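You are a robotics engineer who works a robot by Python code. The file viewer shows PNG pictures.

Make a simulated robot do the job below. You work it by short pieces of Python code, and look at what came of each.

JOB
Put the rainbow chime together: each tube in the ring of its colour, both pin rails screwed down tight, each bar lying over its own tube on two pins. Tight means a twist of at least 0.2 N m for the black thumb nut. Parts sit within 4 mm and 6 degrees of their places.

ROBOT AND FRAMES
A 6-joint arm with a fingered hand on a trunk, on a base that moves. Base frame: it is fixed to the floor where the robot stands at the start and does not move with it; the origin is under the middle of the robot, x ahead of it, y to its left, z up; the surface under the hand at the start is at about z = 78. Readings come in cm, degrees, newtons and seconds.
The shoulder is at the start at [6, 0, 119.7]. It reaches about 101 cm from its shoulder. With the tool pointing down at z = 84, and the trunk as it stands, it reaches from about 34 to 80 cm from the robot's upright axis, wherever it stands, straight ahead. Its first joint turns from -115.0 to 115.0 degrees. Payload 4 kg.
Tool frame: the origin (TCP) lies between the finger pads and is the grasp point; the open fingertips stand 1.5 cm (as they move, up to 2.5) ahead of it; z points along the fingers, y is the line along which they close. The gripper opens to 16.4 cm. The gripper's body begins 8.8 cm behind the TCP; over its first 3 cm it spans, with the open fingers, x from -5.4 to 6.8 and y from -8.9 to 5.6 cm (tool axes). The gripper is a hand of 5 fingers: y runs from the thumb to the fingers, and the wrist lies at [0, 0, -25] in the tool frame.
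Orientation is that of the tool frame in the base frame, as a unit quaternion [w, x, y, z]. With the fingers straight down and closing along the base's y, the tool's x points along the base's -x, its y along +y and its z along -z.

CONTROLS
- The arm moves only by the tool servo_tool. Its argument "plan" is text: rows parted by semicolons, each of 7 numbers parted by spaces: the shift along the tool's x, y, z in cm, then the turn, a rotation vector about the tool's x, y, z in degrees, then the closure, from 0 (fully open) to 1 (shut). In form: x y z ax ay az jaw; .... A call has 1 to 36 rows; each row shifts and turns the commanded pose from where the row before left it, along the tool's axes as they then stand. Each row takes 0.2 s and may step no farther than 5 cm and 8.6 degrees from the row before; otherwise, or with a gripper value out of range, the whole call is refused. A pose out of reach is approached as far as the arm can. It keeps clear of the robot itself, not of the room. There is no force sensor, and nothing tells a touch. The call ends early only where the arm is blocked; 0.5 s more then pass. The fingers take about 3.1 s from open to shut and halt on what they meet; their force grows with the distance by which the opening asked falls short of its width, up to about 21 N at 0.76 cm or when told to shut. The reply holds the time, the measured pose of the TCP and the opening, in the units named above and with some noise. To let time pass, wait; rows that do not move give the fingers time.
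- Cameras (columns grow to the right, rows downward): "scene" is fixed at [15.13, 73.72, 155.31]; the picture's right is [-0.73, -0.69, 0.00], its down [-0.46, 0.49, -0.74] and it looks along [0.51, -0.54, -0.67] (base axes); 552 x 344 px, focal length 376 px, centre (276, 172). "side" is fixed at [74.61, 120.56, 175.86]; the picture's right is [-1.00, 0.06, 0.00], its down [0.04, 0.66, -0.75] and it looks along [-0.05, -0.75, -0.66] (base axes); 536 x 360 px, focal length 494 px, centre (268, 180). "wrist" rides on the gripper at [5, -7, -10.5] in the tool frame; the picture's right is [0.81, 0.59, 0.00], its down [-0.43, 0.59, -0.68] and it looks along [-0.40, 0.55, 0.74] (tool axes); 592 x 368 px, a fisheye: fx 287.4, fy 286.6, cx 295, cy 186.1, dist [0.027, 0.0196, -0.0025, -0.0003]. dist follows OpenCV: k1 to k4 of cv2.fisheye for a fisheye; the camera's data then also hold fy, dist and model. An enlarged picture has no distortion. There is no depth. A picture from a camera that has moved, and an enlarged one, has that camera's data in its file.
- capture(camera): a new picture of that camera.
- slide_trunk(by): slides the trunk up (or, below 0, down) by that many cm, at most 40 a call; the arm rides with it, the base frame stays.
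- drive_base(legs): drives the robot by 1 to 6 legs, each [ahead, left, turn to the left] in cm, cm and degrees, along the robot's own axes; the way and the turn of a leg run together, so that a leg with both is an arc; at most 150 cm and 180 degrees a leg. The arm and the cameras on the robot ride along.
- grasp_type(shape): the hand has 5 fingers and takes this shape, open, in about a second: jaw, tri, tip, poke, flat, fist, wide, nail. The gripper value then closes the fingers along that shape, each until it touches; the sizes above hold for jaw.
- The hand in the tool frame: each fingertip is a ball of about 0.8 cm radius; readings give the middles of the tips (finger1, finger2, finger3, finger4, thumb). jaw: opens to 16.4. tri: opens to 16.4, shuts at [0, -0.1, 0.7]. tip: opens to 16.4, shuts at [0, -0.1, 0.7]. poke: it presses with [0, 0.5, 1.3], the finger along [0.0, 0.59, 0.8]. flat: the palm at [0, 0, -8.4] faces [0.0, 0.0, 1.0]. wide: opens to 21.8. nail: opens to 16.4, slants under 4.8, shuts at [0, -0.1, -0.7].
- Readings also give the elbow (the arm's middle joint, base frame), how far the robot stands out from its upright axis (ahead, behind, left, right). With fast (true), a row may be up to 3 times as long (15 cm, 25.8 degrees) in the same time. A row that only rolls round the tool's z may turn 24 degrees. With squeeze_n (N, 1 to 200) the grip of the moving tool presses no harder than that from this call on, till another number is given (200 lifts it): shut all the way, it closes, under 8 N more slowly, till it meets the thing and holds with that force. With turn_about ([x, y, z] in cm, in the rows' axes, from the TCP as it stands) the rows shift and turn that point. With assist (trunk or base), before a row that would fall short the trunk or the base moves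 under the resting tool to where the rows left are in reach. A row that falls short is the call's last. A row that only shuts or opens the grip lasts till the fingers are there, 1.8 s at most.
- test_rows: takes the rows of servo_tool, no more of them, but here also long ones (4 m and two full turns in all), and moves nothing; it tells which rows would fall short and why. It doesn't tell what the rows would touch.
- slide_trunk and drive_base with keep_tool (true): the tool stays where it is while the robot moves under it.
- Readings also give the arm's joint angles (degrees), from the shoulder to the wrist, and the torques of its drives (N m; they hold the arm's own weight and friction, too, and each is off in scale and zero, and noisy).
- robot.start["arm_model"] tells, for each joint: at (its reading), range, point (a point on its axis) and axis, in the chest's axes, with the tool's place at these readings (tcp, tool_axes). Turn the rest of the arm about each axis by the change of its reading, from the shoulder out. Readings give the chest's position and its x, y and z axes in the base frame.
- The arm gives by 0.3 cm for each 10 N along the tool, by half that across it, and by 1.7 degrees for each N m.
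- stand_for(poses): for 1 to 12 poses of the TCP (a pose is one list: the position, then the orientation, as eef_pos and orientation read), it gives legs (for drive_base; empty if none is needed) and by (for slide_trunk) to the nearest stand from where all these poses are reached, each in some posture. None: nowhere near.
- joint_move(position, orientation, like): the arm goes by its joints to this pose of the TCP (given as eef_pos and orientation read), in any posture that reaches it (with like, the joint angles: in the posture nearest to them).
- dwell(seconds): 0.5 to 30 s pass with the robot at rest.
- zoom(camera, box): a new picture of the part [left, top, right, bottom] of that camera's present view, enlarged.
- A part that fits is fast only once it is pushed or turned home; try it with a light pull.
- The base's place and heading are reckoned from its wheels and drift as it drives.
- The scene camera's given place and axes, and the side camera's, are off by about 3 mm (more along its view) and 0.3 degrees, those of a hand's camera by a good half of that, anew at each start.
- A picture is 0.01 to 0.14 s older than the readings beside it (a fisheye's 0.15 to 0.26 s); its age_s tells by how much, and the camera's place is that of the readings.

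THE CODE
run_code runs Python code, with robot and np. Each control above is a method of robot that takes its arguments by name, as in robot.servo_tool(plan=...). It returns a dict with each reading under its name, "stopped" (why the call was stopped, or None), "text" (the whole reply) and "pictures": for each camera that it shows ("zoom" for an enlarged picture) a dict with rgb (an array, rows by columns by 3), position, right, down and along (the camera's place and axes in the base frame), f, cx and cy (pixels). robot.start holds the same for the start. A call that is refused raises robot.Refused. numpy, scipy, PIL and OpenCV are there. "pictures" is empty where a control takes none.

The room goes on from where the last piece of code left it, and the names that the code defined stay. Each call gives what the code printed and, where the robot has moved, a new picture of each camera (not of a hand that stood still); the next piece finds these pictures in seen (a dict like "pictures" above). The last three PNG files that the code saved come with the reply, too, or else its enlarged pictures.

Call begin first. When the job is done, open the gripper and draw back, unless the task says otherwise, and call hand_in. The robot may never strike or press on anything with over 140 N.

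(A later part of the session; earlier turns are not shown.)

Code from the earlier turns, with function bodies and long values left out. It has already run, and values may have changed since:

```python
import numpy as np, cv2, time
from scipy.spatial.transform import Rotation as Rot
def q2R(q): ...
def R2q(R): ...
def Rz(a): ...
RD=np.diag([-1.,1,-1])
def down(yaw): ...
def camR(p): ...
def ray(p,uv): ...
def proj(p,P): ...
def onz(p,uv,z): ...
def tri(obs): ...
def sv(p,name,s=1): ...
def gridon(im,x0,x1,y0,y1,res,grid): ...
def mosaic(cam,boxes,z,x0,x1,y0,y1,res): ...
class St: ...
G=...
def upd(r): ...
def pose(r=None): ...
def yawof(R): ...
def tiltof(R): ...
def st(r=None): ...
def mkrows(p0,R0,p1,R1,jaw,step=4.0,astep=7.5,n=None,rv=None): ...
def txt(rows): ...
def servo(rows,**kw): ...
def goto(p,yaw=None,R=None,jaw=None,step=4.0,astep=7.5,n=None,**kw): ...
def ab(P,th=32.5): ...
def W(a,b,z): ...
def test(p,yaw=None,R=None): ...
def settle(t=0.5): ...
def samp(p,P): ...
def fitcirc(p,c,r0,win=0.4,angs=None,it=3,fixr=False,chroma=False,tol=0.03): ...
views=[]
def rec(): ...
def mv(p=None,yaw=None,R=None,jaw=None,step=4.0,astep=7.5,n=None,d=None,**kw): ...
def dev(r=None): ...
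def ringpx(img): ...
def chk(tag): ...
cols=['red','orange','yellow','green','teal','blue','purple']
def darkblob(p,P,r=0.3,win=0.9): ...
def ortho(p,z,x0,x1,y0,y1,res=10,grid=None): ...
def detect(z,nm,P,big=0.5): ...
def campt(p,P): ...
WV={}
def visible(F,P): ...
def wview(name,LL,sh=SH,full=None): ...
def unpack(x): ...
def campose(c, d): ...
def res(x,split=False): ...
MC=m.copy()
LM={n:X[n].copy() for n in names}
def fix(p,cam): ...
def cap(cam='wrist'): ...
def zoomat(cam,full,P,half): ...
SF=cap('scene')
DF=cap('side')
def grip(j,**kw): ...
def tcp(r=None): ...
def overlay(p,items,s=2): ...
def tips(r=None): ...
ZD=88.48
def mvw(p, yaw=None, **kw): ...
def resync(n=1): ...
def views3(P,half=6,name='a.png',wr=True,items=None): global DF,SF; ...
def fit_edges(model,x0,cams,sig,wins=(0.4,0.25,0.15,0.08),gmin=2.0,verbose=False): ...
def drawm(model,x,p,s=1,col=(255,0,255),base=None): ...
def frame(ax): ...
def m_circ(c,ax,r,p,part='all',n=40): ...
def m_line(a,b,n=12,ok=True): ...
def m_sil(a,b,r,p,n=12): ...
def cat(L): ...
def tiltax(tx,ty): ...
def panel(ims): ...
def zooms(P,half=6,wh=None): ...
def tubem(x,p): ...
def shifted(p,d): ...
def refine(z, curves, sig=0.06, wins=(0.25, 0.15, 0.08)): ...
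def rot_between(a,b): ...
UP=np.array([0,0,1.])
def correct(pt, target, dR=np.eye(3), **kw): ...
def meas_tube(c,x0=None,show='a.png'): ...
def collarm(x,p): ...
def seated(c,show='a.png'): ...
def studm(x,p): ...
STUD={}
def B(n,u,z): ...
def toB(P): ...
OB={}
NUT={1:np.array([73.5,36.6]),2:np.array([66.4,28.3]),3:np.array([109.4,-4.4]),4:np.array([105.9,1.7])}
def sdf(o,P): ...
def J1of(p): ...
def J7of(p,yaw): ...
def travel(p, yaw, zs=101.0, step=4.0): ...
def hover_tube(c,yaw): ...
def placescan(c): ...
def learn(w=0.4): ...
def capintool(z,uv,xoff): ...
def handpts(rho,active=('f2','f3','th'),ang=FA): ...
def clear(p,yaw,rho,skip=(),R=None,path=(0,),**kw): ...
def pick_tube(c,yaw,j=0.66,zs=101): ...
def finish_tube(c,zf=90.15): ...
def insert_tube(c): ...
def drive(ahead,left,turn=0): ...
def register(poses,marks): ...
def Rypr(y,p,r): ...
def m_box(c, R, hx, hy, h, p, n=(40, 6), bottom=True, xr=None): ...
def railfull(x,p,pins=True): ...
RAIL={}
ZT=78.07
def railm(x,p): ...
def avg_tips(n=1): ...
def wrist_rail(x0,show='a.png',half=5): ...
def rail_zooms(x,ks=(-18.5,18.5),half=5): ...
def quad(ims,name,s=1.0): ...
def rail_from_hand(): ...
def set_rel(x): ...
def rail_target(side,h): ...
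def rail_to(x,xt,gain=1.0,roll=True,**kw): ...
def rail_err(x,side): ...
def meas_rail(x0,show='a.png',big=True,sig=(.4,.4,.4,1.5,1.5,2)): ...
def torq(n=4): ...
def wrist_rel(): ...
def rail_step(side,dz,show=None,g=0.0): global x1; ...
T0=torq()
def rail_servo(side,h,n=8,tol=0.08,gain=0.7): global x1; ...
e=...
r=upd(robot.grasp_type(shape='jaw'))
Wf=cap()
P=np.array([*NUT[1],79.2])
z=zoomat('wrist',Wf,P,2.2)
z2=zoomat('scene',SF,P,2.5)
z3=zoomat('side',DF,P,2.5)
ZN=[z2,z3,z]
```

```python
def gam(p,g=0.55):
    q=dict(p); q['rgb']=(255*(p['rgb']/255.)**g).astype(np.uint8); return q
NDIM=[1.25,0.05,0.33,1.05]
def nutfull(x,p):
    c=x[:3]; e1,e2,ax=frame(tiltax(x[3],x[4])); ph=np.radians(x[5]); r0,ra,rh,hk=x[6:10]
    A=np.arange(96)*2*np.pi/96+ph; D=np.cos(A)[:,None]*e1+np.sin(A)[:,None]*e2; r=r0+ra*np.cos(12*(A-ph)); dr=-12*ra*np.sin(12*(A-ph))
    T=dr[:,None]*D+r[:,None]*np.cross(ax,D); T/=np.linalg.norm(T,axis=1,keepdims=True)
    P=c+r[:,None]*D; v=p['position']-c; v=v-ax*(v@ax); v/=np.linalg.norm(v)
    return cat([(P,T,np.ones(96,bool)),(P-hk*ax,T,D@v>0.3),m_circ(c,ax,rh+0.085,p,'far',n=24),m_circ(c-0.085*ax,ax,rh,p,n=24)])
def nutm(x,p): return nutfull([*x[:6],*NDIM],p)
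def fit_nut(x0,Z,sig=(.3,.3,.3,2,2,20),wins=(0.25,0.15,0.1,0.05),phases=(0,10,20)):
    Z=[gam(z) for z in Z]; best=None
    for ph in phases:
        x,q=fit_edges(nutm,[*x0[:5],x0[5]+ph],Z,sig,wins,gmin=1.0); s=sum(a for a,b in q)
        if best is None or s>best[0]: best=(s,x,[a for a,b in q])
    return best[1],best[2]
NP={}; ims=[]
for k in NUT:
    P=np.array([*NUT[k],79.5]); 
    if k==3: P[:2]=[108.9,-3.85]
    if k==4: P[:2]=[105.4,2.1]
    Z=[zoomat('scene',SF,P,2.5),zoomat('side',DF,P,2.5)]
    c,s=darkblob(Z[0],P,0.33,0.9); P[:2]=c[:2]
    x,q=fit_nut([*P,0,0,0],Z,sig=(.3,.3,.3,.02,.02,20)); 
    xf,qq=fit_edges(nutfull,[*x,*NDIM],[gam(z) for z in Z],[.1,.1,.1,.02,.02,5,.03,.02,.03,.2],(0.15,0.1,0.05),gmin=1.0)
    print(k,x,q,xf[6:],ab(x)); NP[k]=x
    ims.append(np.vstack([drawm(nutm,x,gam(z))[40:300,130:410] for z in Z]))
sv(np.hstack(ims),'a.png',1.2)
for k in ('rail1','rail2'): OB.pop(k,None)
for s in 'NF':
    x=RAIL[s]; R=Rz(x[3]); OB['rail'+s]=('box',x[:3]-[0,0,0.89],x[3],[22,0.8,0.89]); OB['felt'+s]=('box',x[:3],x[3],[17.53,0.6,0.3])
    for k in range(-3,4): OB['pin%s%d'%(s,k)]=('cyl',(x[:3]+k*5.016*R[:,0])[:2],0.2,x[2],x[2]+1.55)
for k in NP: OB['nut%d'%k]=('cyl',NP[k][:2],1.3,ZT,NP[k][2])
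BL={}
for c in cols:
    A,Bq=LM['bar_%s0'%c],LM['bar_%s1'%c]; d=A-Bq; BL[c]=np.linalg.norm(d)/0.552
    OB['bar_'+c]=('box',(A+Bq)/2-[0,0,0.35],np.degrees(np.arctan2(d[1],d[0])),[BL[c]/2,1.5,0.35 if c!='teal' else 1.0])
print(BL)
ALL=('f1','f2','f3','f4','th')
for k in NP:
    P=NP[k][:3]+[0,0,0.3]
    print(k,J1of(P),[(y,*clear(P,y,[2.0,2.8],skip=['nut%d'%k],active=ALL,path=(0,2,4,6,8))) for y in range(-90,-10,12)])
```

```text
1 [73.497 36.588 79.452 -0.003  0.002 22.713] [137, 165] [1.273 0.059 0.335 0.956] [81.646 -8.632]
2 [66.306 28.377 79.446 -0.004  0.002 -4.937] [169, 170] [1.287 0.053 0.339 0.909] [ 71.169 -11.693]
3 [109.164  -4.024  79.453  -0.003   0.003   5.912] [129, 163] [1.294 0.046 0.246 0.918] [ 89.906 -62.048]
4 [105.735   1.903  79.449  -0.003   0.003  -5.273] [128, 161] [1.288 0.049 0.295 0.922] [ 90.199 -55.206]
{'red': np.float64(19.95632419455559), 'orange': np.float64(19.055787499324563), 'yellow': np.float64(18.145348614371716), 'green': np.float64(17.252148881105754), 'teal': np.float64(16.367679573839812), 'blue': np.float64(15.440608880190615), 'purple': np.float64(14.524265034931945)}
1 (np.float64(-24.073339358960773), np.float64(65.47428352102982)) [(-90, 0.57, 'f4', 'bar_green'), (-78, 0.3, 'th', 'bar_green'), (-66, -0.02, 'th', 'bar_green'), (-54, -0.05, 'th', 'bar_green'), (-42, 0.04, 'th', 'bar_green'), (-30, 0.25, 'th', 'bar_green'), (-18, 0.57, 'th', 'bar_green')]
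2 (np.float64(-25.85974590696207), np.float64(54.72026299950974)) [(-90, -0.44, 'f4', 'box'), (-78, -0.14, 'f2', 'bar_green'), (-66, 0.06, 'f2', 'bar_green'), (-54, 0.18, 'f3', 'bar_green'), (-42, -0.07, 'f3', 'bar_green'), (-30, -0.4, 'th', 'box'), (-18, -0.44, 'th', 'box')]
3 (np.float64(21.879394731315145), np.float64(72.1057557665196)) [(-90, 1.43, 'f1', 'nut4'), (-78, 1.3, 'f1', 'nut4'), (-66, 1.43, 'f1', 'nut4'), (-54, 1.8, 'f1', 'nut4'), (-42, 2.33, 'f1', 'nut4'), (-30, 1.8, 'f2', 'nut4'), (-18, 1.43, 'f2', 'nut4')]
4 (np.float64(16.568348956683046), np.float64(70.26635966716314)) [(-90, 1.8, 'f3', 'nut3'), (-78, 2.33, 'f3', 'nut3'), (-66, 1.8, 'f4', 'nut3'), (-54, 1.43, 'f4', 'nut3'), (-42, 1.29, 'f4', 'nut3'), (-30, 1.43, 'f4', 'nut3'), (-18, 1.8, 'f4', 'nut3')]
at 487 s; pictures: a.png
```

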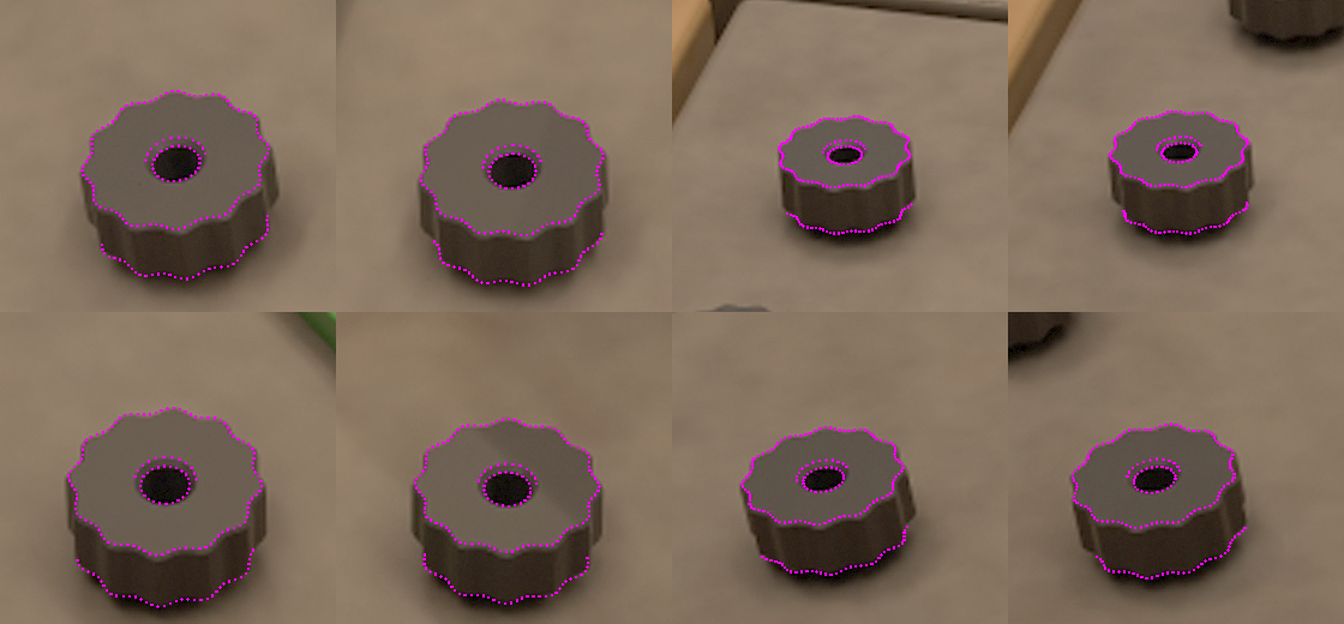

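```python
NDIM=[1.282,0.055,0.335,0.92]
def nut_wrist(x0,half=3.0,**kw):
    Wf=cap(); z=zoomat('wrist',Wf,x0[:3],half); x,q=fit_nut(x0,[z],**kw); return x,q,z
def pick_nut(k,yaw,j=0.755,zs=101,h=0.28):
    x=NP[k]; P=x[:3].copy()
    grip(j); travel(P+[0,0,3.0],yaw,zs=zs); settle(); learn(0.5); T0=torq(2)
    xx,q,z=nut_wrist(x,sig=(.3,.3,.02,.02,.02,20)); print('seen-expected',xx[:3]-P,q,'dev',dev()[0])
    assert np.linalg.norm(xx[:3]-P)<0.45 and q[0]>60
    mvw((xx[:3]+P)/2+[0,0,h],step=0.8); settle(); print('down',tcp()[0]-P,'T',(np.array(G.last['joint torques'])-T0).round(2))
    grip(1.0,squeeze_n=12); settle(); print('width',G.last['gripper_width'],G.last['fingertips'])
    mv(d=(0,0,2),step=0.7); settle(); OB.pop('nut%d'%k,None)
    p,R=tcp(); x0=np.array([*(p-[0,0,h]),0,0,xx[5]]); Z=zooms(p,3.5,3.0)
    x,q=fit_nut(x0,Z); print('held',x[:3]-p,x[3:],q); sv(panel([drawm(nutm,x,gam(z)) for z in Z]),'a.png')
    G.nrel=R.T@(x[:3]-p)
pick_nut(4,-78)
```

```text
seen-expected [-0.047  0.022 -0.001] [141] dev [ 0.416 -0.248  0.798]
down [-0.171  0.049  0.278] T [ 0.01 -0.17 -0.04  0.1   0.    0.04 -0.02]
width 2.04 [[1.77, -0.5, 0.61], [1.27, 1.56, 0.75], [-1.05, 1.5, 0.64], [-1.62, -0.63, 0.57], [0.01, -1.75, 0.69]]
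held [ 0.066  0.083 -0.126] [-5.789  3.005  1.68 ] [109, 122, 112]
at 502 s; pictures: scene, wrist, side, a.png
```

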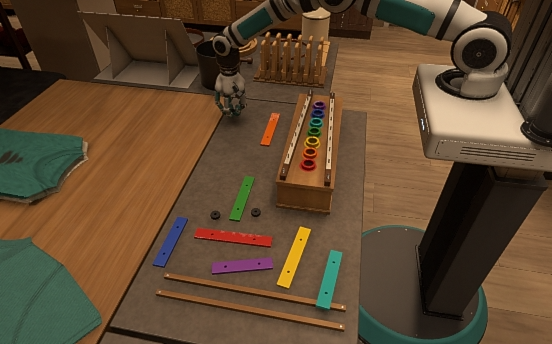

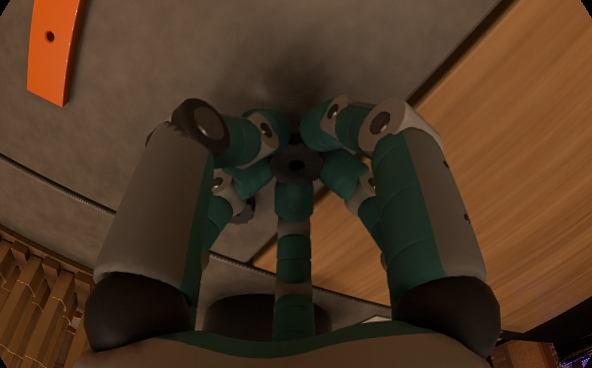

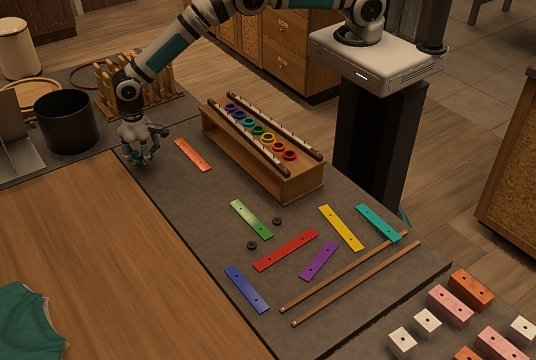

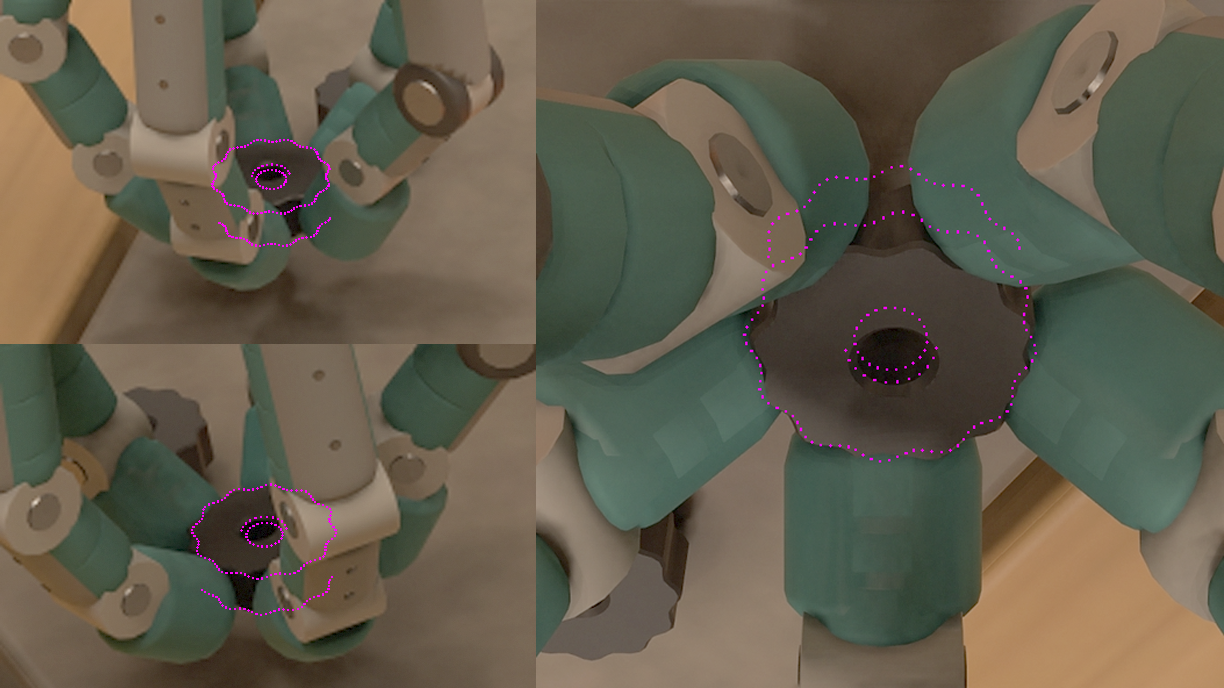

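```python
ps=[];Rs=[]
for v in [dict(F=v['full'],r=v['r']) for v in views]+list(WV.values()):
    p,R=pose(v['r']); ps.append(R.T@(v['F']['position']-p)); Rs.append(R.T@camR(v['F']))
ps=np.array(ps); MP=ps.mean(0); MR=Rot.from_matrix(np.array(Rs)).mean().as_matrix(); print(MP,ps.std(0),MR)
MPc=MP+MR@MC[:3]; MRc=MR@Rot.from_rotvec(np.radians(MC[3:])).as_matrix(); print(MPc)
def intool(z):
    # the same picture with the tool at the origin, pointing down at yaw 0
    q=dict(z); q['position']=RD@MPc; q['right'],q['down'],q['along']=(RD@MRc).T; return q
def camtcp(z):
    R=camR(z)@MRc.T; return z['position']-R@MPc,R
def heldnut(x,p):
    P,T,ok=nutm(x,p); v=p['position']-x[:3]; v[2]=0; v/=np.linalg.norm(v); d=P-x[:3]; d[:,2]=0; r=np.linalg.norm(d,axis=1)
    ang=np.degrees(np.arccos(np.clip(d@v/r,-1,1)))
    ok=ok&((r<0.6)|(ang>85)|(ang<20))
    ok[96:192]&=ang[96:192]<8
    return P,T,ok
def nut_in_hand(show='a.png',x0=None):
    Wf=cap(); p,R=camtcp(Wf); z=zoomat('wrist',Wf,p,2.4); zt=gam(intool(z),0.5); best=None
    for ph in (0,10,20):
      for dz in (0,0.15):
        x,q=fit_edges(heldnut,[0,0,-0.25+dz,0,0,ph],[zt],(.3,.3,.3,4,4,20),(0.25,0.15,0.1,0.05,0.03),gmin=1.0)
        if best is None or q[0][0]>best[0]: best=(q[0][0],x)
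    if show: sv(drawm(heldnut,best[1],zt),show,1.5)
    return best[1],best[0],z
xn,q,z=nut_in_hand(); print(xn,q)
```

```text
[  5.057  -6.938 -10.555] [0.079 0.097 0.071] [[ 0.809 -0.432 -0.398]
 [ 0.588  0.595  0.548]
 [ 0.001 -0.678  0.736]]
[  4.992  -6.686 -10.425]
[ -0.054   0.197  -0.071   1.412   2.328 -16.557] 102
at 502 s; pictures: a.png
```

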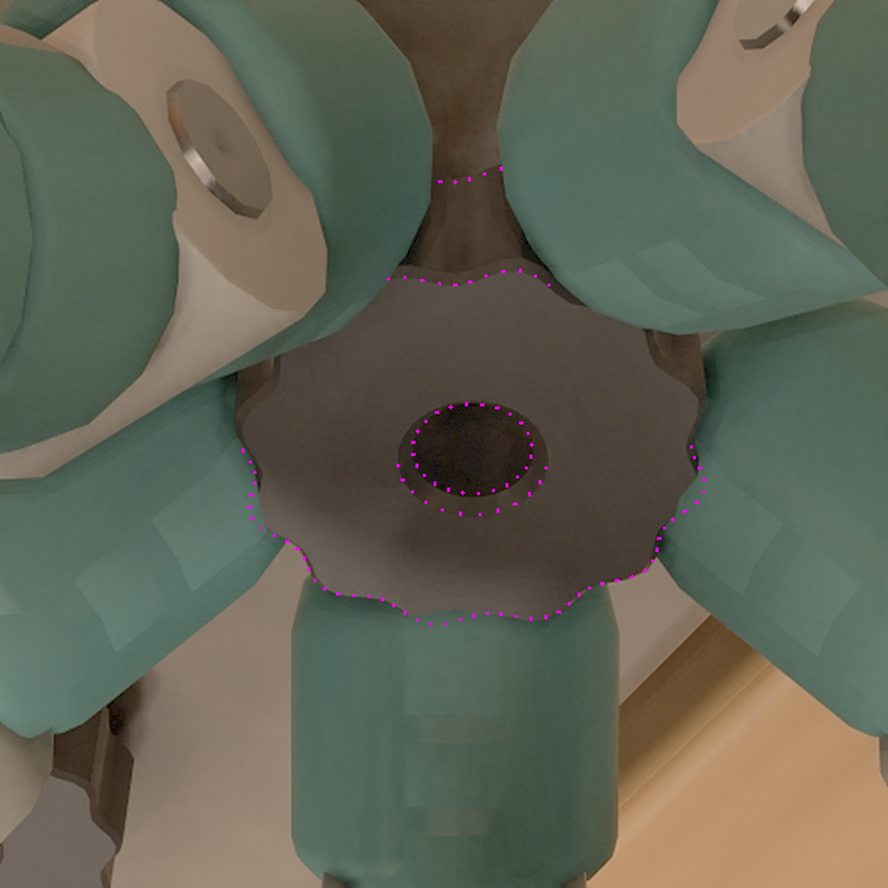

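```python
def yaw_un():
    J=G.last['joint angles']; est=G.last['robot x, y, heading'][2]-90-J[0]-J[6]; y=yawof(G.TR@G.cR)
    return y+360*round((est-y)/360)
def cworld(): return G.TR@(G.cp+G.off)+G.Tp
def travel(p,yaw,zs=101.0,step=4.0):
    p=np.array(p,float); c=cworld()
    if c[2]<zs: mv(d=(0,0,zs-c[2]),step=3)
    zs=max(zs,p[2]); y0=yaw_un(); c=cworld(); n=int(abs(yaw-y0)//150)+1
    for i in range(1,n+1):
        f=i/n; mvw([c[0]+f*(p[0]-c[0]),c[1]+f*(p[1]-c[1]),zs],yaw=y0+f*(yaw-y0),step=step)
    if p[2]<zs: mvw(p,step=3)
    d,a=dev()
    if np.linalg.norm(d-G.off)>0.8 or np.linalg.norm(a)>1.2: print(G.last['text']); raise RuntimeError('off the commanded pose %s %s'%(d,a))
def azof(p): return G.last['robot x, y, heading'][2]-J1of(p)[0]
def yaw_for(p,j7): return azof(p)-90-j7
ZS_=ZD+3.0
S=STUD['RF']; print(yaw_for(S,-160))
travel(S+[0,0,3.0+1.4+2.2],yaw_for(S,-160),zs=99); settle(); learn(0.6); st(); print(dev())
Wf=cap(); sv(gam(Wf,0.7),'b.png',2)
p,R=tcp(); Z=zooms(p-[0,0,1.5],4.5,4.0); sv(panel([gam(z,0.7)['rgb'] for z in Z]),'a.png')
```

```text
127.1974904453299
t 512.6 pos [63.39 20.3  95.11] yaw 127.02 tilt 0.16 w 1.98 J [-24.0, 25.3, 0.0, 117.4, 0.0, 37.2, -159.5] T [-0.04, -16.67, -0.1, -6.45, -0.09, 0.01, 0.04] 
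(array([0.099, 0.006, 0.836]), array([ 0.051, -0.154,  0.034]))
at 513 s; pictures: scene, wrist, side, b.png, a.png
```

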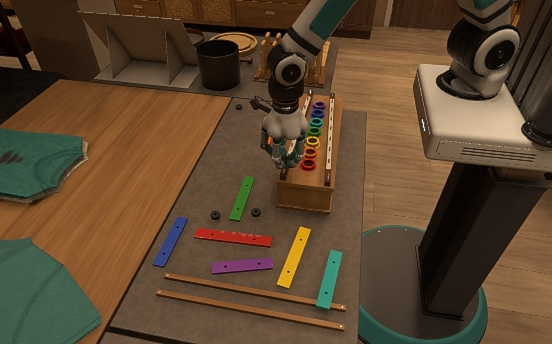

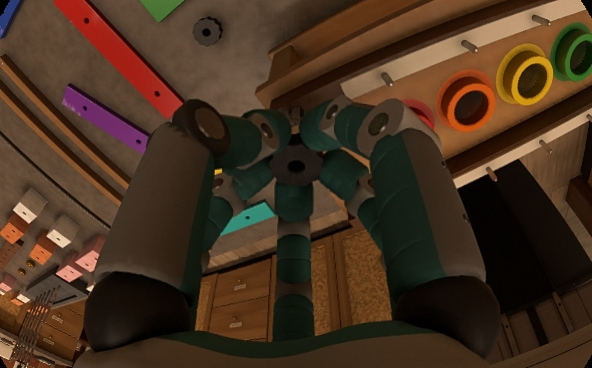

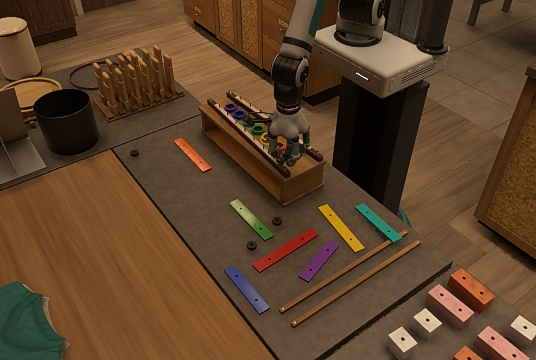

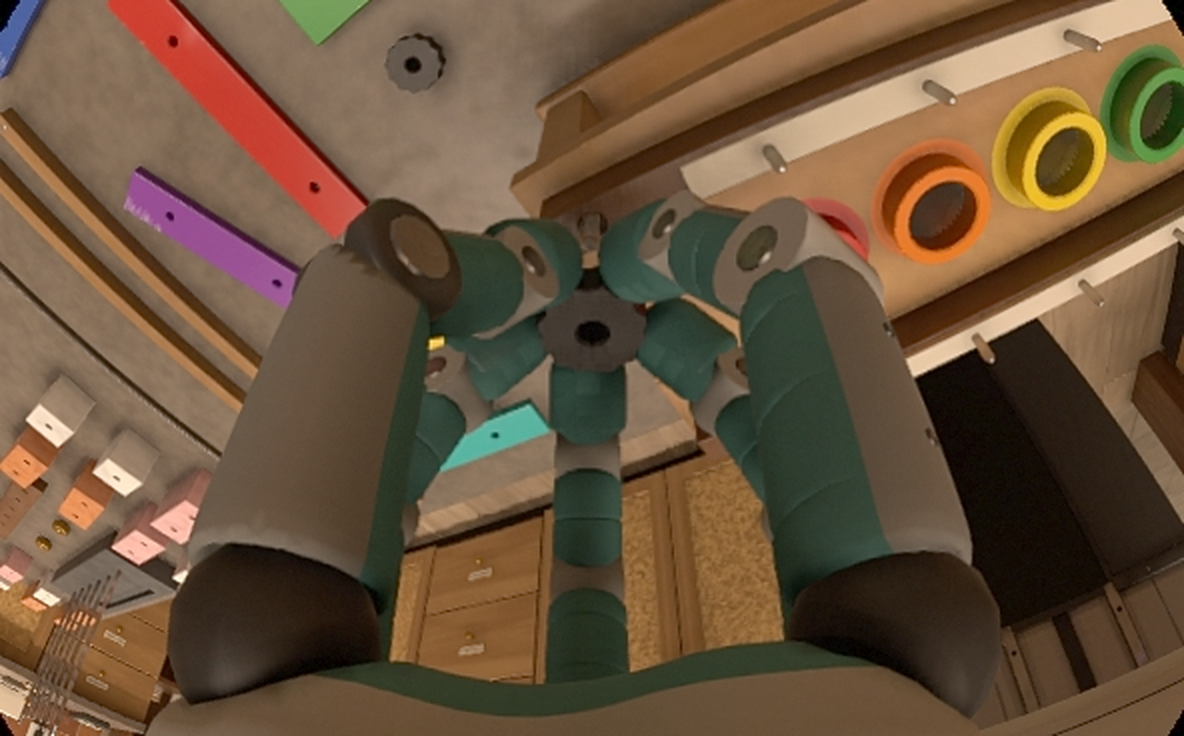

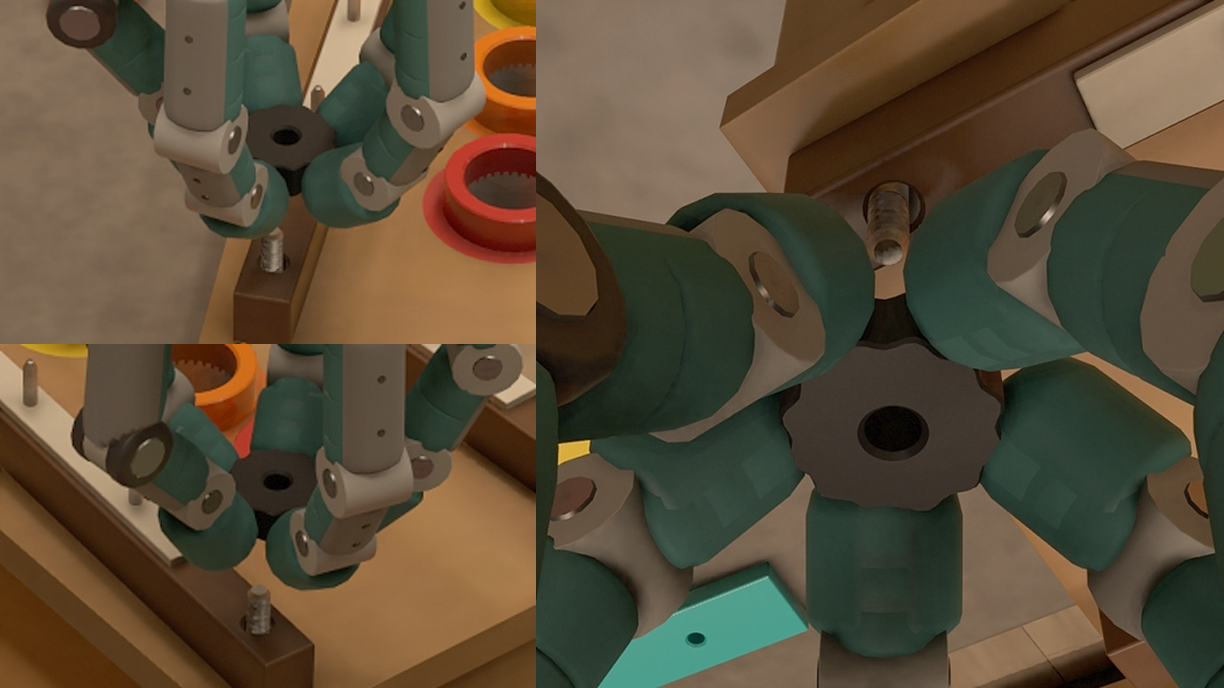

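```python
def hand_spheres(p,R,ft=None):
    ft=np.array(G.last['fingertips'] if ft is None else ft); C=[];r=[]
    for t in ft:
        rho=np.hypot(t[0],t[1]); e=np.array([t[0],t[1],0])/rho
        if rho<6: ch=[(rho+0.2,t[2]-.2),(rho+1.0,t[2]-2.4),(rho+2.85,t[2]-5),(4.4,-9.5)]
        else: ch=[(rho,t[2]),(min(8.7,rho+1),t[2]-4.8),(4.4,-9.5)]
        for A,Bq in zip(ch[:-1],ch[1:]):
            for s in np.linspace(0,1,7): C.append(e*(A[0]*(1-s)+Bq[0]*s)+[0,0,A[1]*(1-s)+Bq[1]*s]); r.append(1.15)
    return p+np.array(C)@R.T,np.array(r),p+np.array([[0,0,-12.5],[0,0,-17],[0,0,-22],[5,-7,-11]])@R.T,np.array([5.6,4.2,4.2,2.4])
def occl(P,p,H,extra=None):
    C,r=H[0],H[1]
    if p.get('cam')!='wrist': C=np.vstack([C,H[2]]); r=np.r_[r,H[3]]
    if extra is not None: C=np.vstack([C,extra[0]]); r=np.r_[r,extra[1]]
    o=p['position']; D=P-o; L=np.linalg.norm(D,axis=1); D=D/L[:,None]; V=C-o; t=D@V.T
    d2=(V**2).sum(1)[None]-t**2
    return ((d2<r[None]**2)&(t>0)&(t<L[:,None]-0.5)).any(1)
def world_curves(p):
    L=[railm(RAIL[s],p) for s in 'NF']+[m_circ(LM['ring_'+c],UP,2.375,p,'near',n=40) for c in cols]
    return cat(L)
def refine6(Wf,zs=(),curves=world_curves,extra=None,sp=0.1,sa=0.1):
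    p,R=camtcp(Wf); H=hand_spheres(p,R); cams=[Wf,*zs]; o=Wf['position']
    P,T,ok=curves(Wf); ok=ok&~occl(P,Wf,H,extra); cc=(P-o)@camR(Wf); ok&=(cc[:,2]/np.linalg.norm(cc,axis=1)>0.55)&(proj(Wf,P)[:,1]<300)
    P,T=P[ok],T[ok]; ok=np.ones(len(P),bool)
    mdl=lambda x,p:((P-o-x[:3])@Rot.from_rotvec(np.radians(x[3:])).as_matrix()+o,T,ok)
    x,q=fit_edges(mdl,np.zeros(6),cams,[sp/3]*3+[sa/3]*3,wins=(0.25,0.15,0.1,0.06))
    dR=Rot.from_rotvec(np.radians(x[3:])).as_matrix(); out=[]
    for z in cams:
        z=dict(z); z['position']=o+x[:3]; z['right'],z['down'],z['along']=(dR@camR(z)).T; out.append(z)
    return out,x,[a for a,b in q]
def holem(x,p): return cat([m_circ(x[:3],UP,0.42,p,'far',n=24),m_circ(x[:3]-0.085*UP,UP,0.335,p,n=24)])
def meas_nut(S,show='a.png',nrel=None):
    Wf=cap(); p,R=camtcp(Wf); zw=zoomat('wrist',Wf,p,2.4); zs=zoomat('wrist',Wf,S+[0,0,2.5],5)
    (Wf,zw,zs),d,qq=refine6(Wf,[zw,zs],extra=(p[None]-[0,0,0.7],[1.5])); p,R=camtcp(Wf); H=hand_spheres(p,R)
    c0=p+R@(G.nrel if nrel is None else nrel)
    Z=[gam(zoomat('scene',SF,c0,2.5),.5),gam(zoomat('side',DF,c0,2.5),.5),gam(zw,.5)]
    def mdl(x,z):
        P,T,ok=holem(x,z); return P,T,ok&~occl(P,z,H)
    x,q=fit_edges(mdl,c0,Z,[.15,.15,.15],(0.2,0.15,0.1,0.05),gmin=1.0)
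    if show: sv(panel([drawm(mdl,x,z) for z in Z]),show)
    print('cam',d.round(2),qq,'| nut in tool',R.T@(x-p),[a for a,b in q],'| nut-stud',x-S,'hand tilt',(-R[:2,2]*57.3).round(2))
    return x,p,R,q
G.nrel=RD@xn[:3]
x,p,R,q=meas_nut(S)
xn,q,z=nut_in_hand(None); print(xn,RD@xn[:3],q)
```

```text
cam [-0.07 -0.   -0.04  0.03  0.01 -0.02] [261, 8, 67] | nut in tool [0.043 0.202 0.052] [21, 23, 37] | nut-stud [-0.363 -0.086  6.46 ] hand tilt [-0.1 -0. ]
[ 0.099  0.404 -0.352  0.033  0.499 13.258] [-0.099  0.404  0.352] 102
at 513 s; pictures: a.png
```

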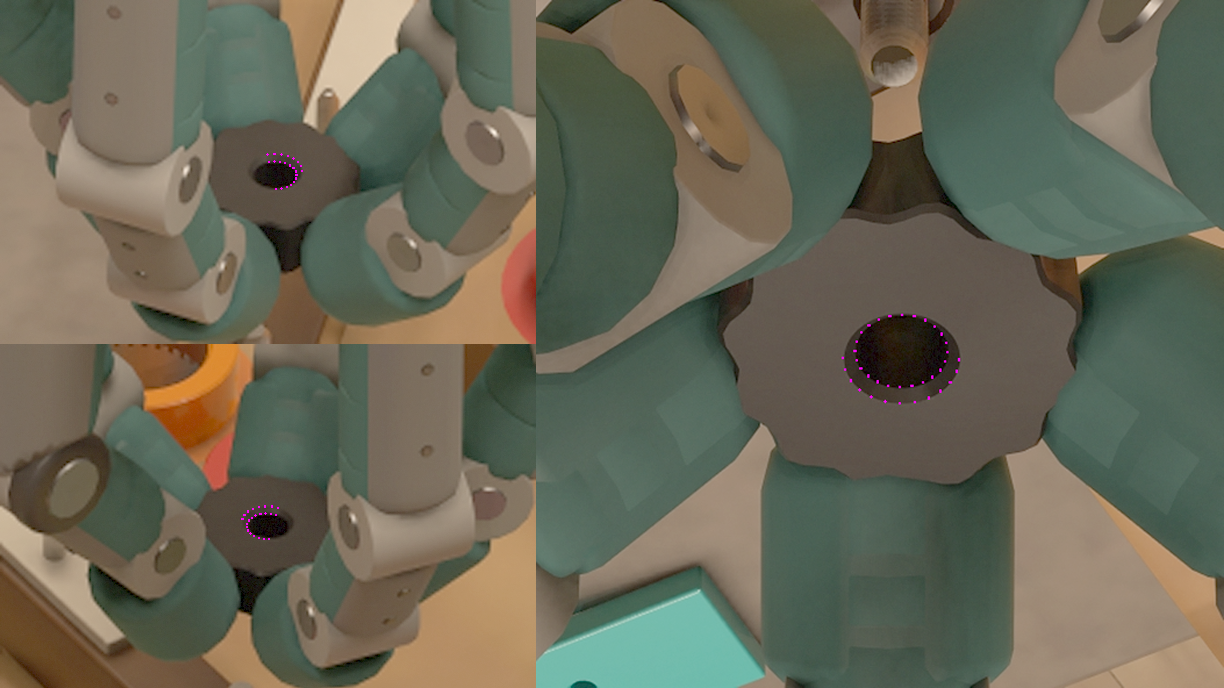

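```python
AM=robot.start['arm_model']
def jac(r=None):
    r=r or G.last; q=np.radians(np.array(r['joint angles'])-AM['at']); Rm=np.eye(3); t=np.zeros(3); pts=[];axs=[]
    for i in range(7):
        a=np.array(AM['axis'][i],float); o=np.array(AM['point'][i],float)
        ow=Rm@o+t; aw=Rm@a; pts.append(ow); axs.append(aw)
        if np.linalg.norm(a)>0.5:
            dR=Rot.from_rotvec(aw/np.linalg.norm(aw)*q[i]).as_matrix(); Rm=dR@Rm; t=dR@(t-ow)+ow
    tc=Rm@np.array(AM['tcp'])+t; Cx=np.array(r['chest axes']).T
    return np.array([np.r_[Cx@np.cross(a,tc-o)/100,Cx@a] for a,o in zip(axs,pts)])
def force(dT):
    J=jac()[[0,1,3,4,5]][:,:3]; w=1/np.array([.12,.17,.12,.03,.03])
    return -np.linalg.lstsq(J*w[:,None],np.array(dT)[[0,1,3,4,5]]*w,rcond=None)[0]
G.nrel=R.T@(x-p)
def nut_align(S,h,n=5,tol=0.06,gain=0.85):
    global x
    for k in range(n):
        e=x-S; mv(d=G.TR.T@np.array([-gain*e[0],-gain*e[1],h-e[2]]),step=0.7); settle()
        x,p,R,q=meas_nut(S); G.nrel=R.T@(x-p)
        if np.linalg.norm((x-S)[:2])<tol and abs(x[2]-S[2]-h)<0.12: return True
    return False
print(nut_align(S,4.6)); T0=torq(6); print(T0)
```

```text
cam [-0.05  0.   -0.    0.03  0.   -0.02] [210, 1, 16] | nut in tool [0.044 0.201 0.05 ] [24, 22, 36] | nut-stud [-0.07   0.044  4.654] hand tilt [-0.09 -0.01]
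cam [-0.05  0.   -0.08  0.03 -0.02 -0.05] [209, 1, 16] | nut in tool [0.037 0.21  0.067] [22, 22, 36] | nut-stud [-0.048  0.043  4.557] hand tilt [-0.11 -0.07]
cam [-0.1   0.06 -0.05  0.05  0.04 -0.02] [211, 1, 15] | nut in tool [0.043 0.211 0.065] [24, 23, 35] | nut-stud [-0.028 -0.114  4.555] hand tilt [-0.16 -0.06]
cam [-0.06  0.05 -0.04  0.06 -0.01  0.  ] [209, 1, 15] | nut in tool [0.037 0.202 0.054] [22, 22, 33] | nut-stud [0.002 0.021 4.634] hand tilt [-0.06  0.  ]
True
[ -0.352 -17.517  -0.113  -6.265  -0.095   0.073   0.08 ]
at 520 s; pictures: scene, wrist, side, a.png
```

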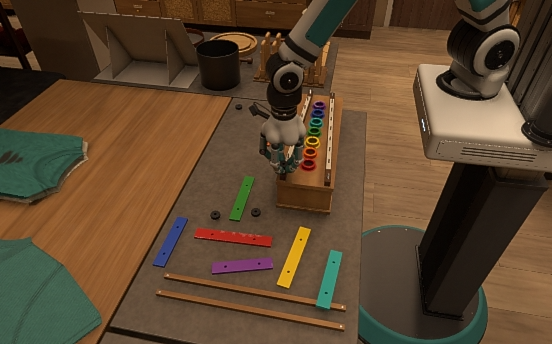

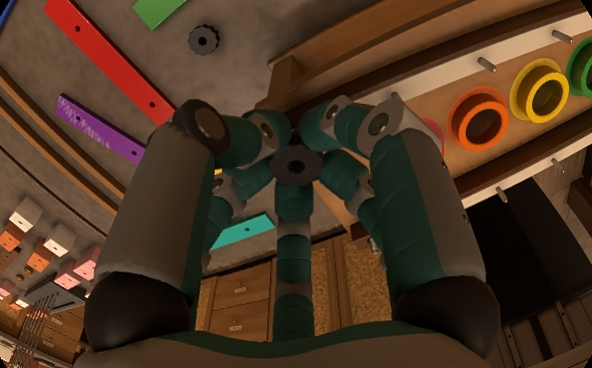

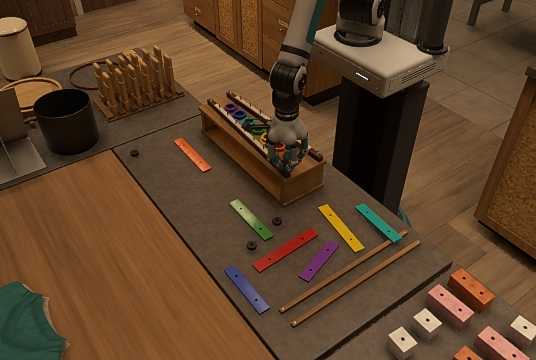

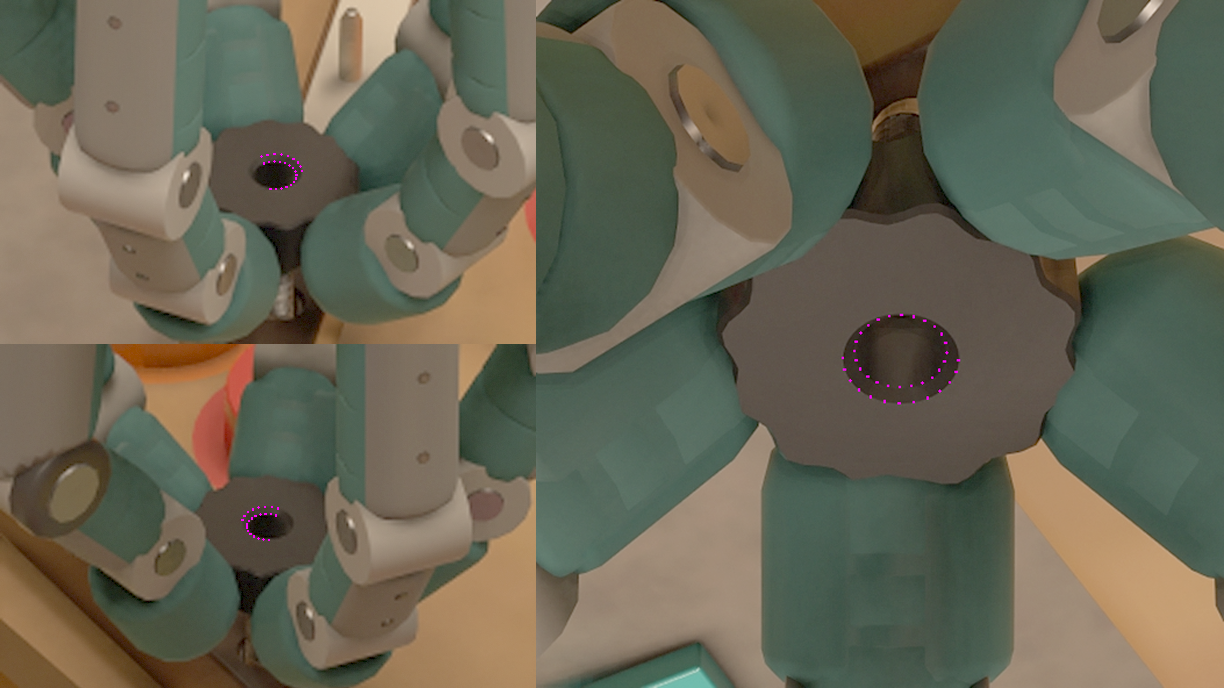

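```python
zc0=G.cp[2]
for k in range(8):
    e=x-S; mv(d=(-0.5*e[0],-0.5*e[1],-0.15)); T=torq(3); F=force(T-T0)
    x,p,R,q=meas_nut(S); G.nrel=R.T@(x-p); print('   cmd dz %.2f'%(G.cp[2]-zc0),'F',F.round(1),(T-T0).round(2))
    if F[2]>3: break
```

```text
cam [-0.13  0.03 -0.05  0.04  0.01 -0.06] [210, 1, 15] | nut in tool [0.04  0.204 0.068] [23, 23, 35] | nut-stud [0.019 0.021 4.45 ] hand tilt [-0.14 -0.06]
   cmd dz -0.15 F [ 0.  0. -0.] [ 0.05 -0.06  0.03  0.05  0.01  0.    0.  ]
cam [ 0.01  0.03 -0.14  0.07 -0.03 -0.04] [206, 1, 16] | nut in tool [0.048 0.197 0.049] [23, 23, 35] | nut-stud [0.003 0.066 4.318] hand tilt [-0.12  0.02]
   cmd dz -0.30 F [ 0.1 -0.   0.1] [-0.02  0.04  0.01  0.03  0.01 -0.   -0.01]
cam [-0.03  0.08 -0.06  0.07  0.01 -0.01] [201, 1, 12] | nut in tool [0.035 0.18  0.042] [24, 18, 37] | nut-stud [0.032 0.052 4.142] hand tilt [-0.14  0.03]
   cmd dz -0.45 F [-0.1 -0.3 -0. ] [-0.06 -0.19  0.02 -0.05  0.01 -0.07  0.01]
cam [-0.01  0.1  -0.07  0.03 -0.01 -0.04] [197, 0, 10] | nut in tool [0.029 0.198 0.073] [19, 19, 36] | nut-stud [0.043 0.034 3.986] hand tilt [-0.12 -0.08]
   cmd dz -0.60 F [-0.3 -0.2  0. ] [ 0.04 -0.24  0.   -0.04 -0.03 -0.1   0.  ]
cam [-0.04  0.01 -0.05  0.05 -0.01  0.  ] [193, 0, 11] | nut in tool [0.029 0.196 0.067] [19, 20, 35] | nut-stud [-0.002 -0.042  3.881] hand tilt [-0.13 -0.06]
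   cmd dz -0.75 F [ 0.  0. -0.] [ 0.02 -0.16  0.03  0.15  0.01 -0.01  0.01]
cam [-0.01 -0.03 -0.09  0.05 -0.02  0.01] [187, 0, 10] | nut in tool [0.032 0.179 0.059] [28, 18, 35] | nut-stud [ 0.033 -0.016  3.676] hand tilt [-0.15 -0.06]
   cmd dz -0.90 F [-0.8  0.5  0.2] [ 0.42 -0.05  0.03  0.18 -0.14 -0.01  0.01]
cam [-0.12 -0.01  0.    0.02 -0.   -0.04] [191, 1, 14] | nut in tool [0.034 0.171 0.052] [22, 15, 36] | nut-stud [ 0.008 -0.005  3.479] hand tilt [-0.08 -0.07]
   cmd dz -1.05 F [-1.7  1.6 -1.1] [ 1.13 -0.61 -0.02  0.15 -0.32  0.09 -0.01]
cam [-0.13 -0.01  0.    0.02 -0.   -0.04] [189, 1, 13] | nut in tool [0.046 0.179 0.041] [20, 20, 36] | nut-stud [ 0.006 -0.007  3.477] hand tilt [-0.1  -0.05]
   cmd dz -1.20 F [-1.8  1.1  2.3] [ 0.93  0.96  0.01  0.65 -0.3  -0.03 -0.02]
at 536 s; pictures: scene, wrist, side, a.png
```

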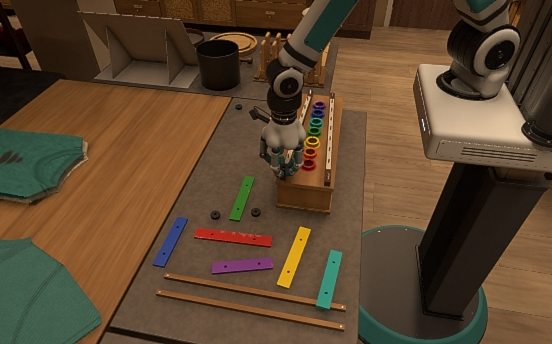

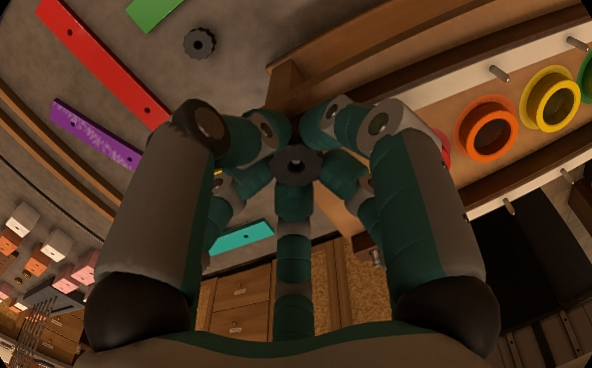

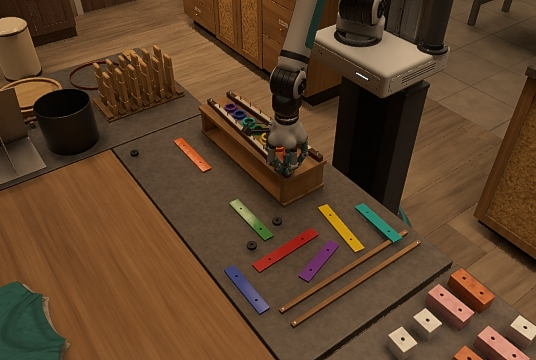

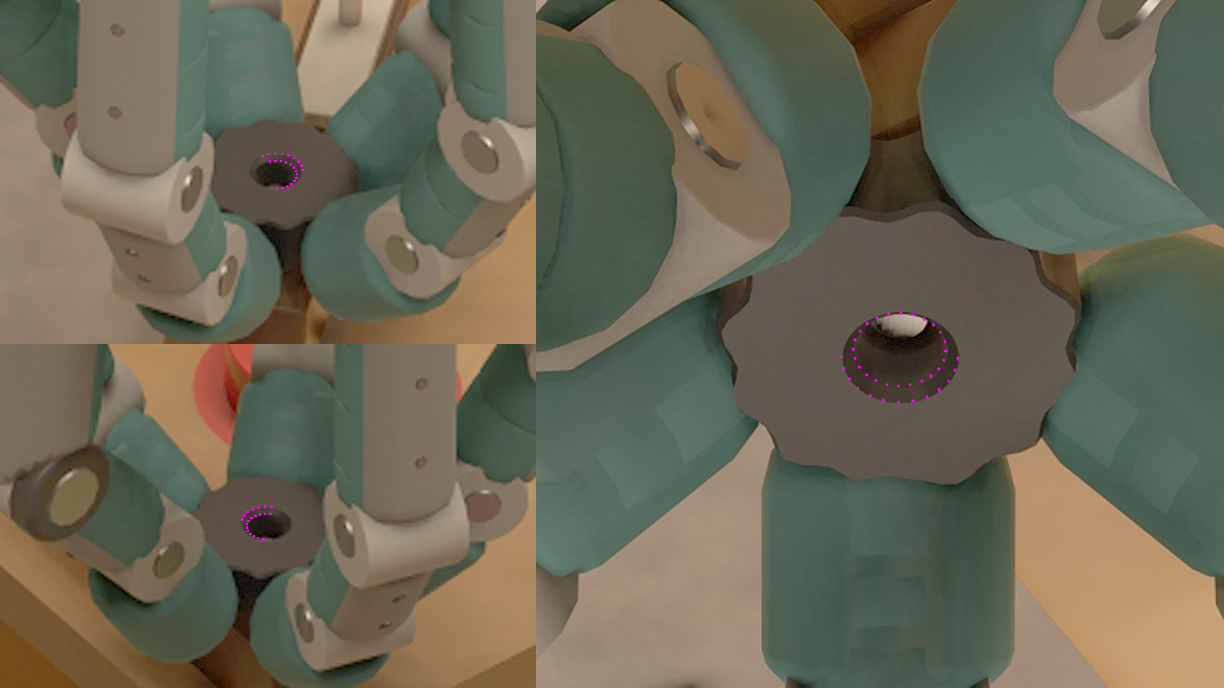

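```python
def roll(deg,about=None,dz=0.0,per=20.0,**kw):
    n=max(1,int(np.ceil(abs(deg)/(per if dz==0 else 8.0))))
    rows=[[0,0,dz/n,0,0,deg/n,G.jaw] for i in range(n)]
    if about is not None: kw['turn_about']=[float(a) for a in about]
    r=servo(rows,**kw); a=np.zeros(3) if about is None else np.array(about,float)
    Rn=G.cR@Rz(deg); G.cp=G.cp+G.cR@(a+[0,0,dz])-Rn@a; G.cR=Rn
    return r
ab_=[G.nrel[0],G.nrel[1],0]
for k in range(3):
    roll(60,ab_); T=torq(2); F=force(T-T0)
    x,p,R,q=meas_nut(S); xn,qn,_=nut_in_hand(None); print('   J7',G.last['joint angles'][6],'F',F.round(1),'T7 %.3f'%(T-T0)[6],'phase %.1f'%(xn[5]%30),dev())
    if abs((T-T0)[6])>0.15 or np.linalg.norm(F)>10: break
```

```text
cam [-0.09  0.01 -0.15  0.04 -0.01  0.04] [146, 0, 16] | nut in tool [0.079 0.2   0.028] [0, 28, 36] | nut-stud [ 0.019 -0.012  3.454] hand tilt [0.1  0.25]
   J7 -100.2 F [-1.5  0.4  2.6] T7 0.055 phase 14.9 (array([0.027, 0.097, 0.793]), array([-0.222,  0.128,  0.168]))
cam [-0.02  0.06  0.02 -0.    0.01  0.04] [75, 0, 14] | nut in tool [0.029 0.254 0.106] [0, 18, 36] | nut-stud [-0.001  0.043  3.453] hand tilt [-0.17  0.26]
   J7 -40.0 F [ 0.5  2.5 -0.3] T7 0.015 phase 13.6 (array([0.132, 0.032, 0.713]), array([-0.222, -0.128,  0.234]))
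cam [-0.09  0.14 -0.07  0.06  0.07  0.06] [352, 1, 3] | nut in tool [ 0.136  0.133 -0.068] [0, 1, 37] | nut-stud [-0.099  0.002  3.555] hand tilt [ 0.11 -0.16]
   J7 19.7 F [-1.2  2.   0.2] T7 -0.040 phase 13.5 (array([ 0.204, -0.056,  0.833]), array([0.154, 0.051, 0.034]))
at 542 s; pictures: scene, wrist, side, a.png
```

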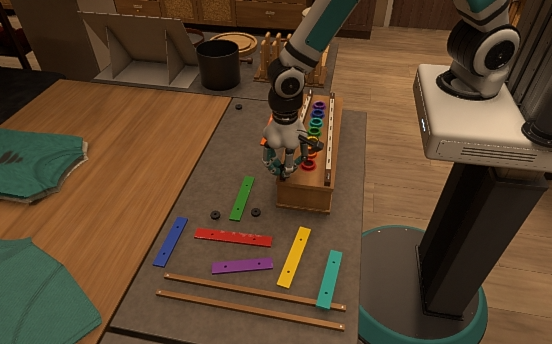

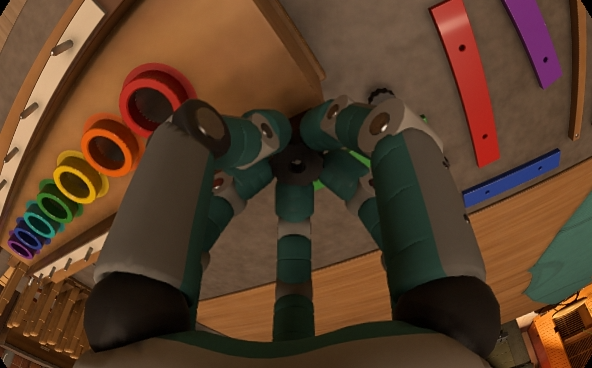

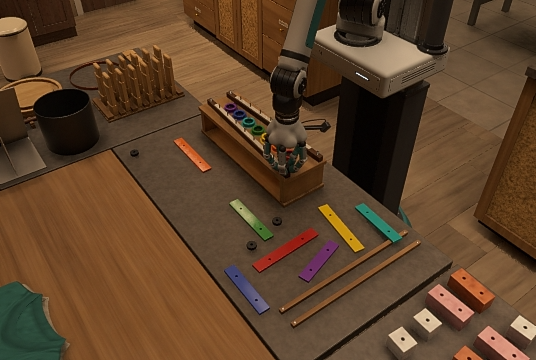

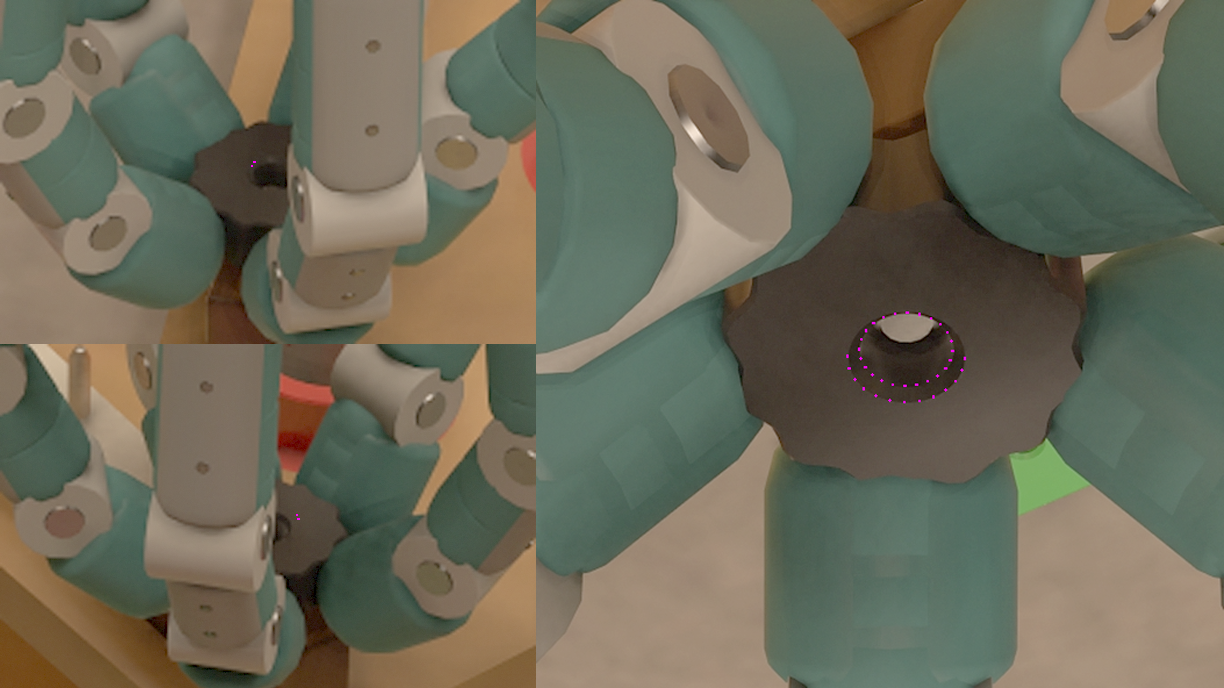

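```python
roll(70,ab_,dz=0.05); T=torq(2); print(force(T-T0).round(1),(T-T0).round(2))
roll(70,ab_); T=torq(2); print(force(T-T0).round(1),(T-T0).round(2)); st()
xn,qn,_=nut_in_hand(None); print('phase',xn[5]%30)
grip(0.76); settle(); print(G.last['fingertips']); mv(d=(0,0,2.5),step=0.8)
def nut_on(S,h0,show='a.png',wrist=True):
    c0=S+[0,0,h0]; Wf=cap(); zw=zoomat('wrist',Wf,c0,2.6)
    (Wf,zw),d,qq=refine6(Wf,[zw]); p,R=camtcp(Wf); H=hand_spheres(p,R)
    Z=[gam(zoomat('scene',SF,c0,2.5),.5),gam(zoomat('side',DF,c0,2.5),.5)]+([gam(zw,.5)] if wrist else [])
    def mdl(x,z):
        P,T,ok=nutm(x,z); return P,T,ok&~occl(P,z,H)
    best=None
    for ph in (0,10,20):
        x,q=fit_edges(mdl,[*c0,0,0,ph],Z,[.05,.05,.15,.5,.5,20],(0.2,0.15,0.1,0.05),gmin=1.0); s=sum(a for a,b in q)
        if best is None or s>best[0]: best=(s,x,q)
    s,x,q=best
    if show: sv(panel([drawm(mdl,x,z) for z in Z]),show)
    print('nut-stud',x[:3]-S,'tilt',x[3:5],'phase %.1f'%(x[5]%30),[a for a,b in q]); return x
roll(-160); roll(-160); settle(); xs=nut_on(S,3.35)
```

```text
[2.3 1.4 2.3] [-0.38  1.6   0.03  2.14  0.2   0.6   0.02]
[0.8 0.9 2.7] [-0.07  1.41 -0.04  1.49  0.03  0.28  0.02]
t 547.4 pos [63.65 20.34 91.85] yaw 166.90 tilt 0.23 w 2.04 J [-23.8, 29.6, 0.0, 116.6, 0.3, 33.8, 160.1] T [-0.39, -16.13, -0.18, -4.81, -0.07, 0.34, 0.11] 
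phase 14.306184046769694
[[2.75, -0.92, 0.67], [1.68, 2.22, 0.55], [-1.61, 2.21, 0.81], [-2.69, -0.81, 0.61], [0.04, -2.79, 0.57]]
nut-stud [ 0.01  -0.015  3.35 ] tilt [-1.309 -0.058] phase 1.9 [82, 100, 126]
at 555 s; pictures: scene, wrist, side, a.png
```

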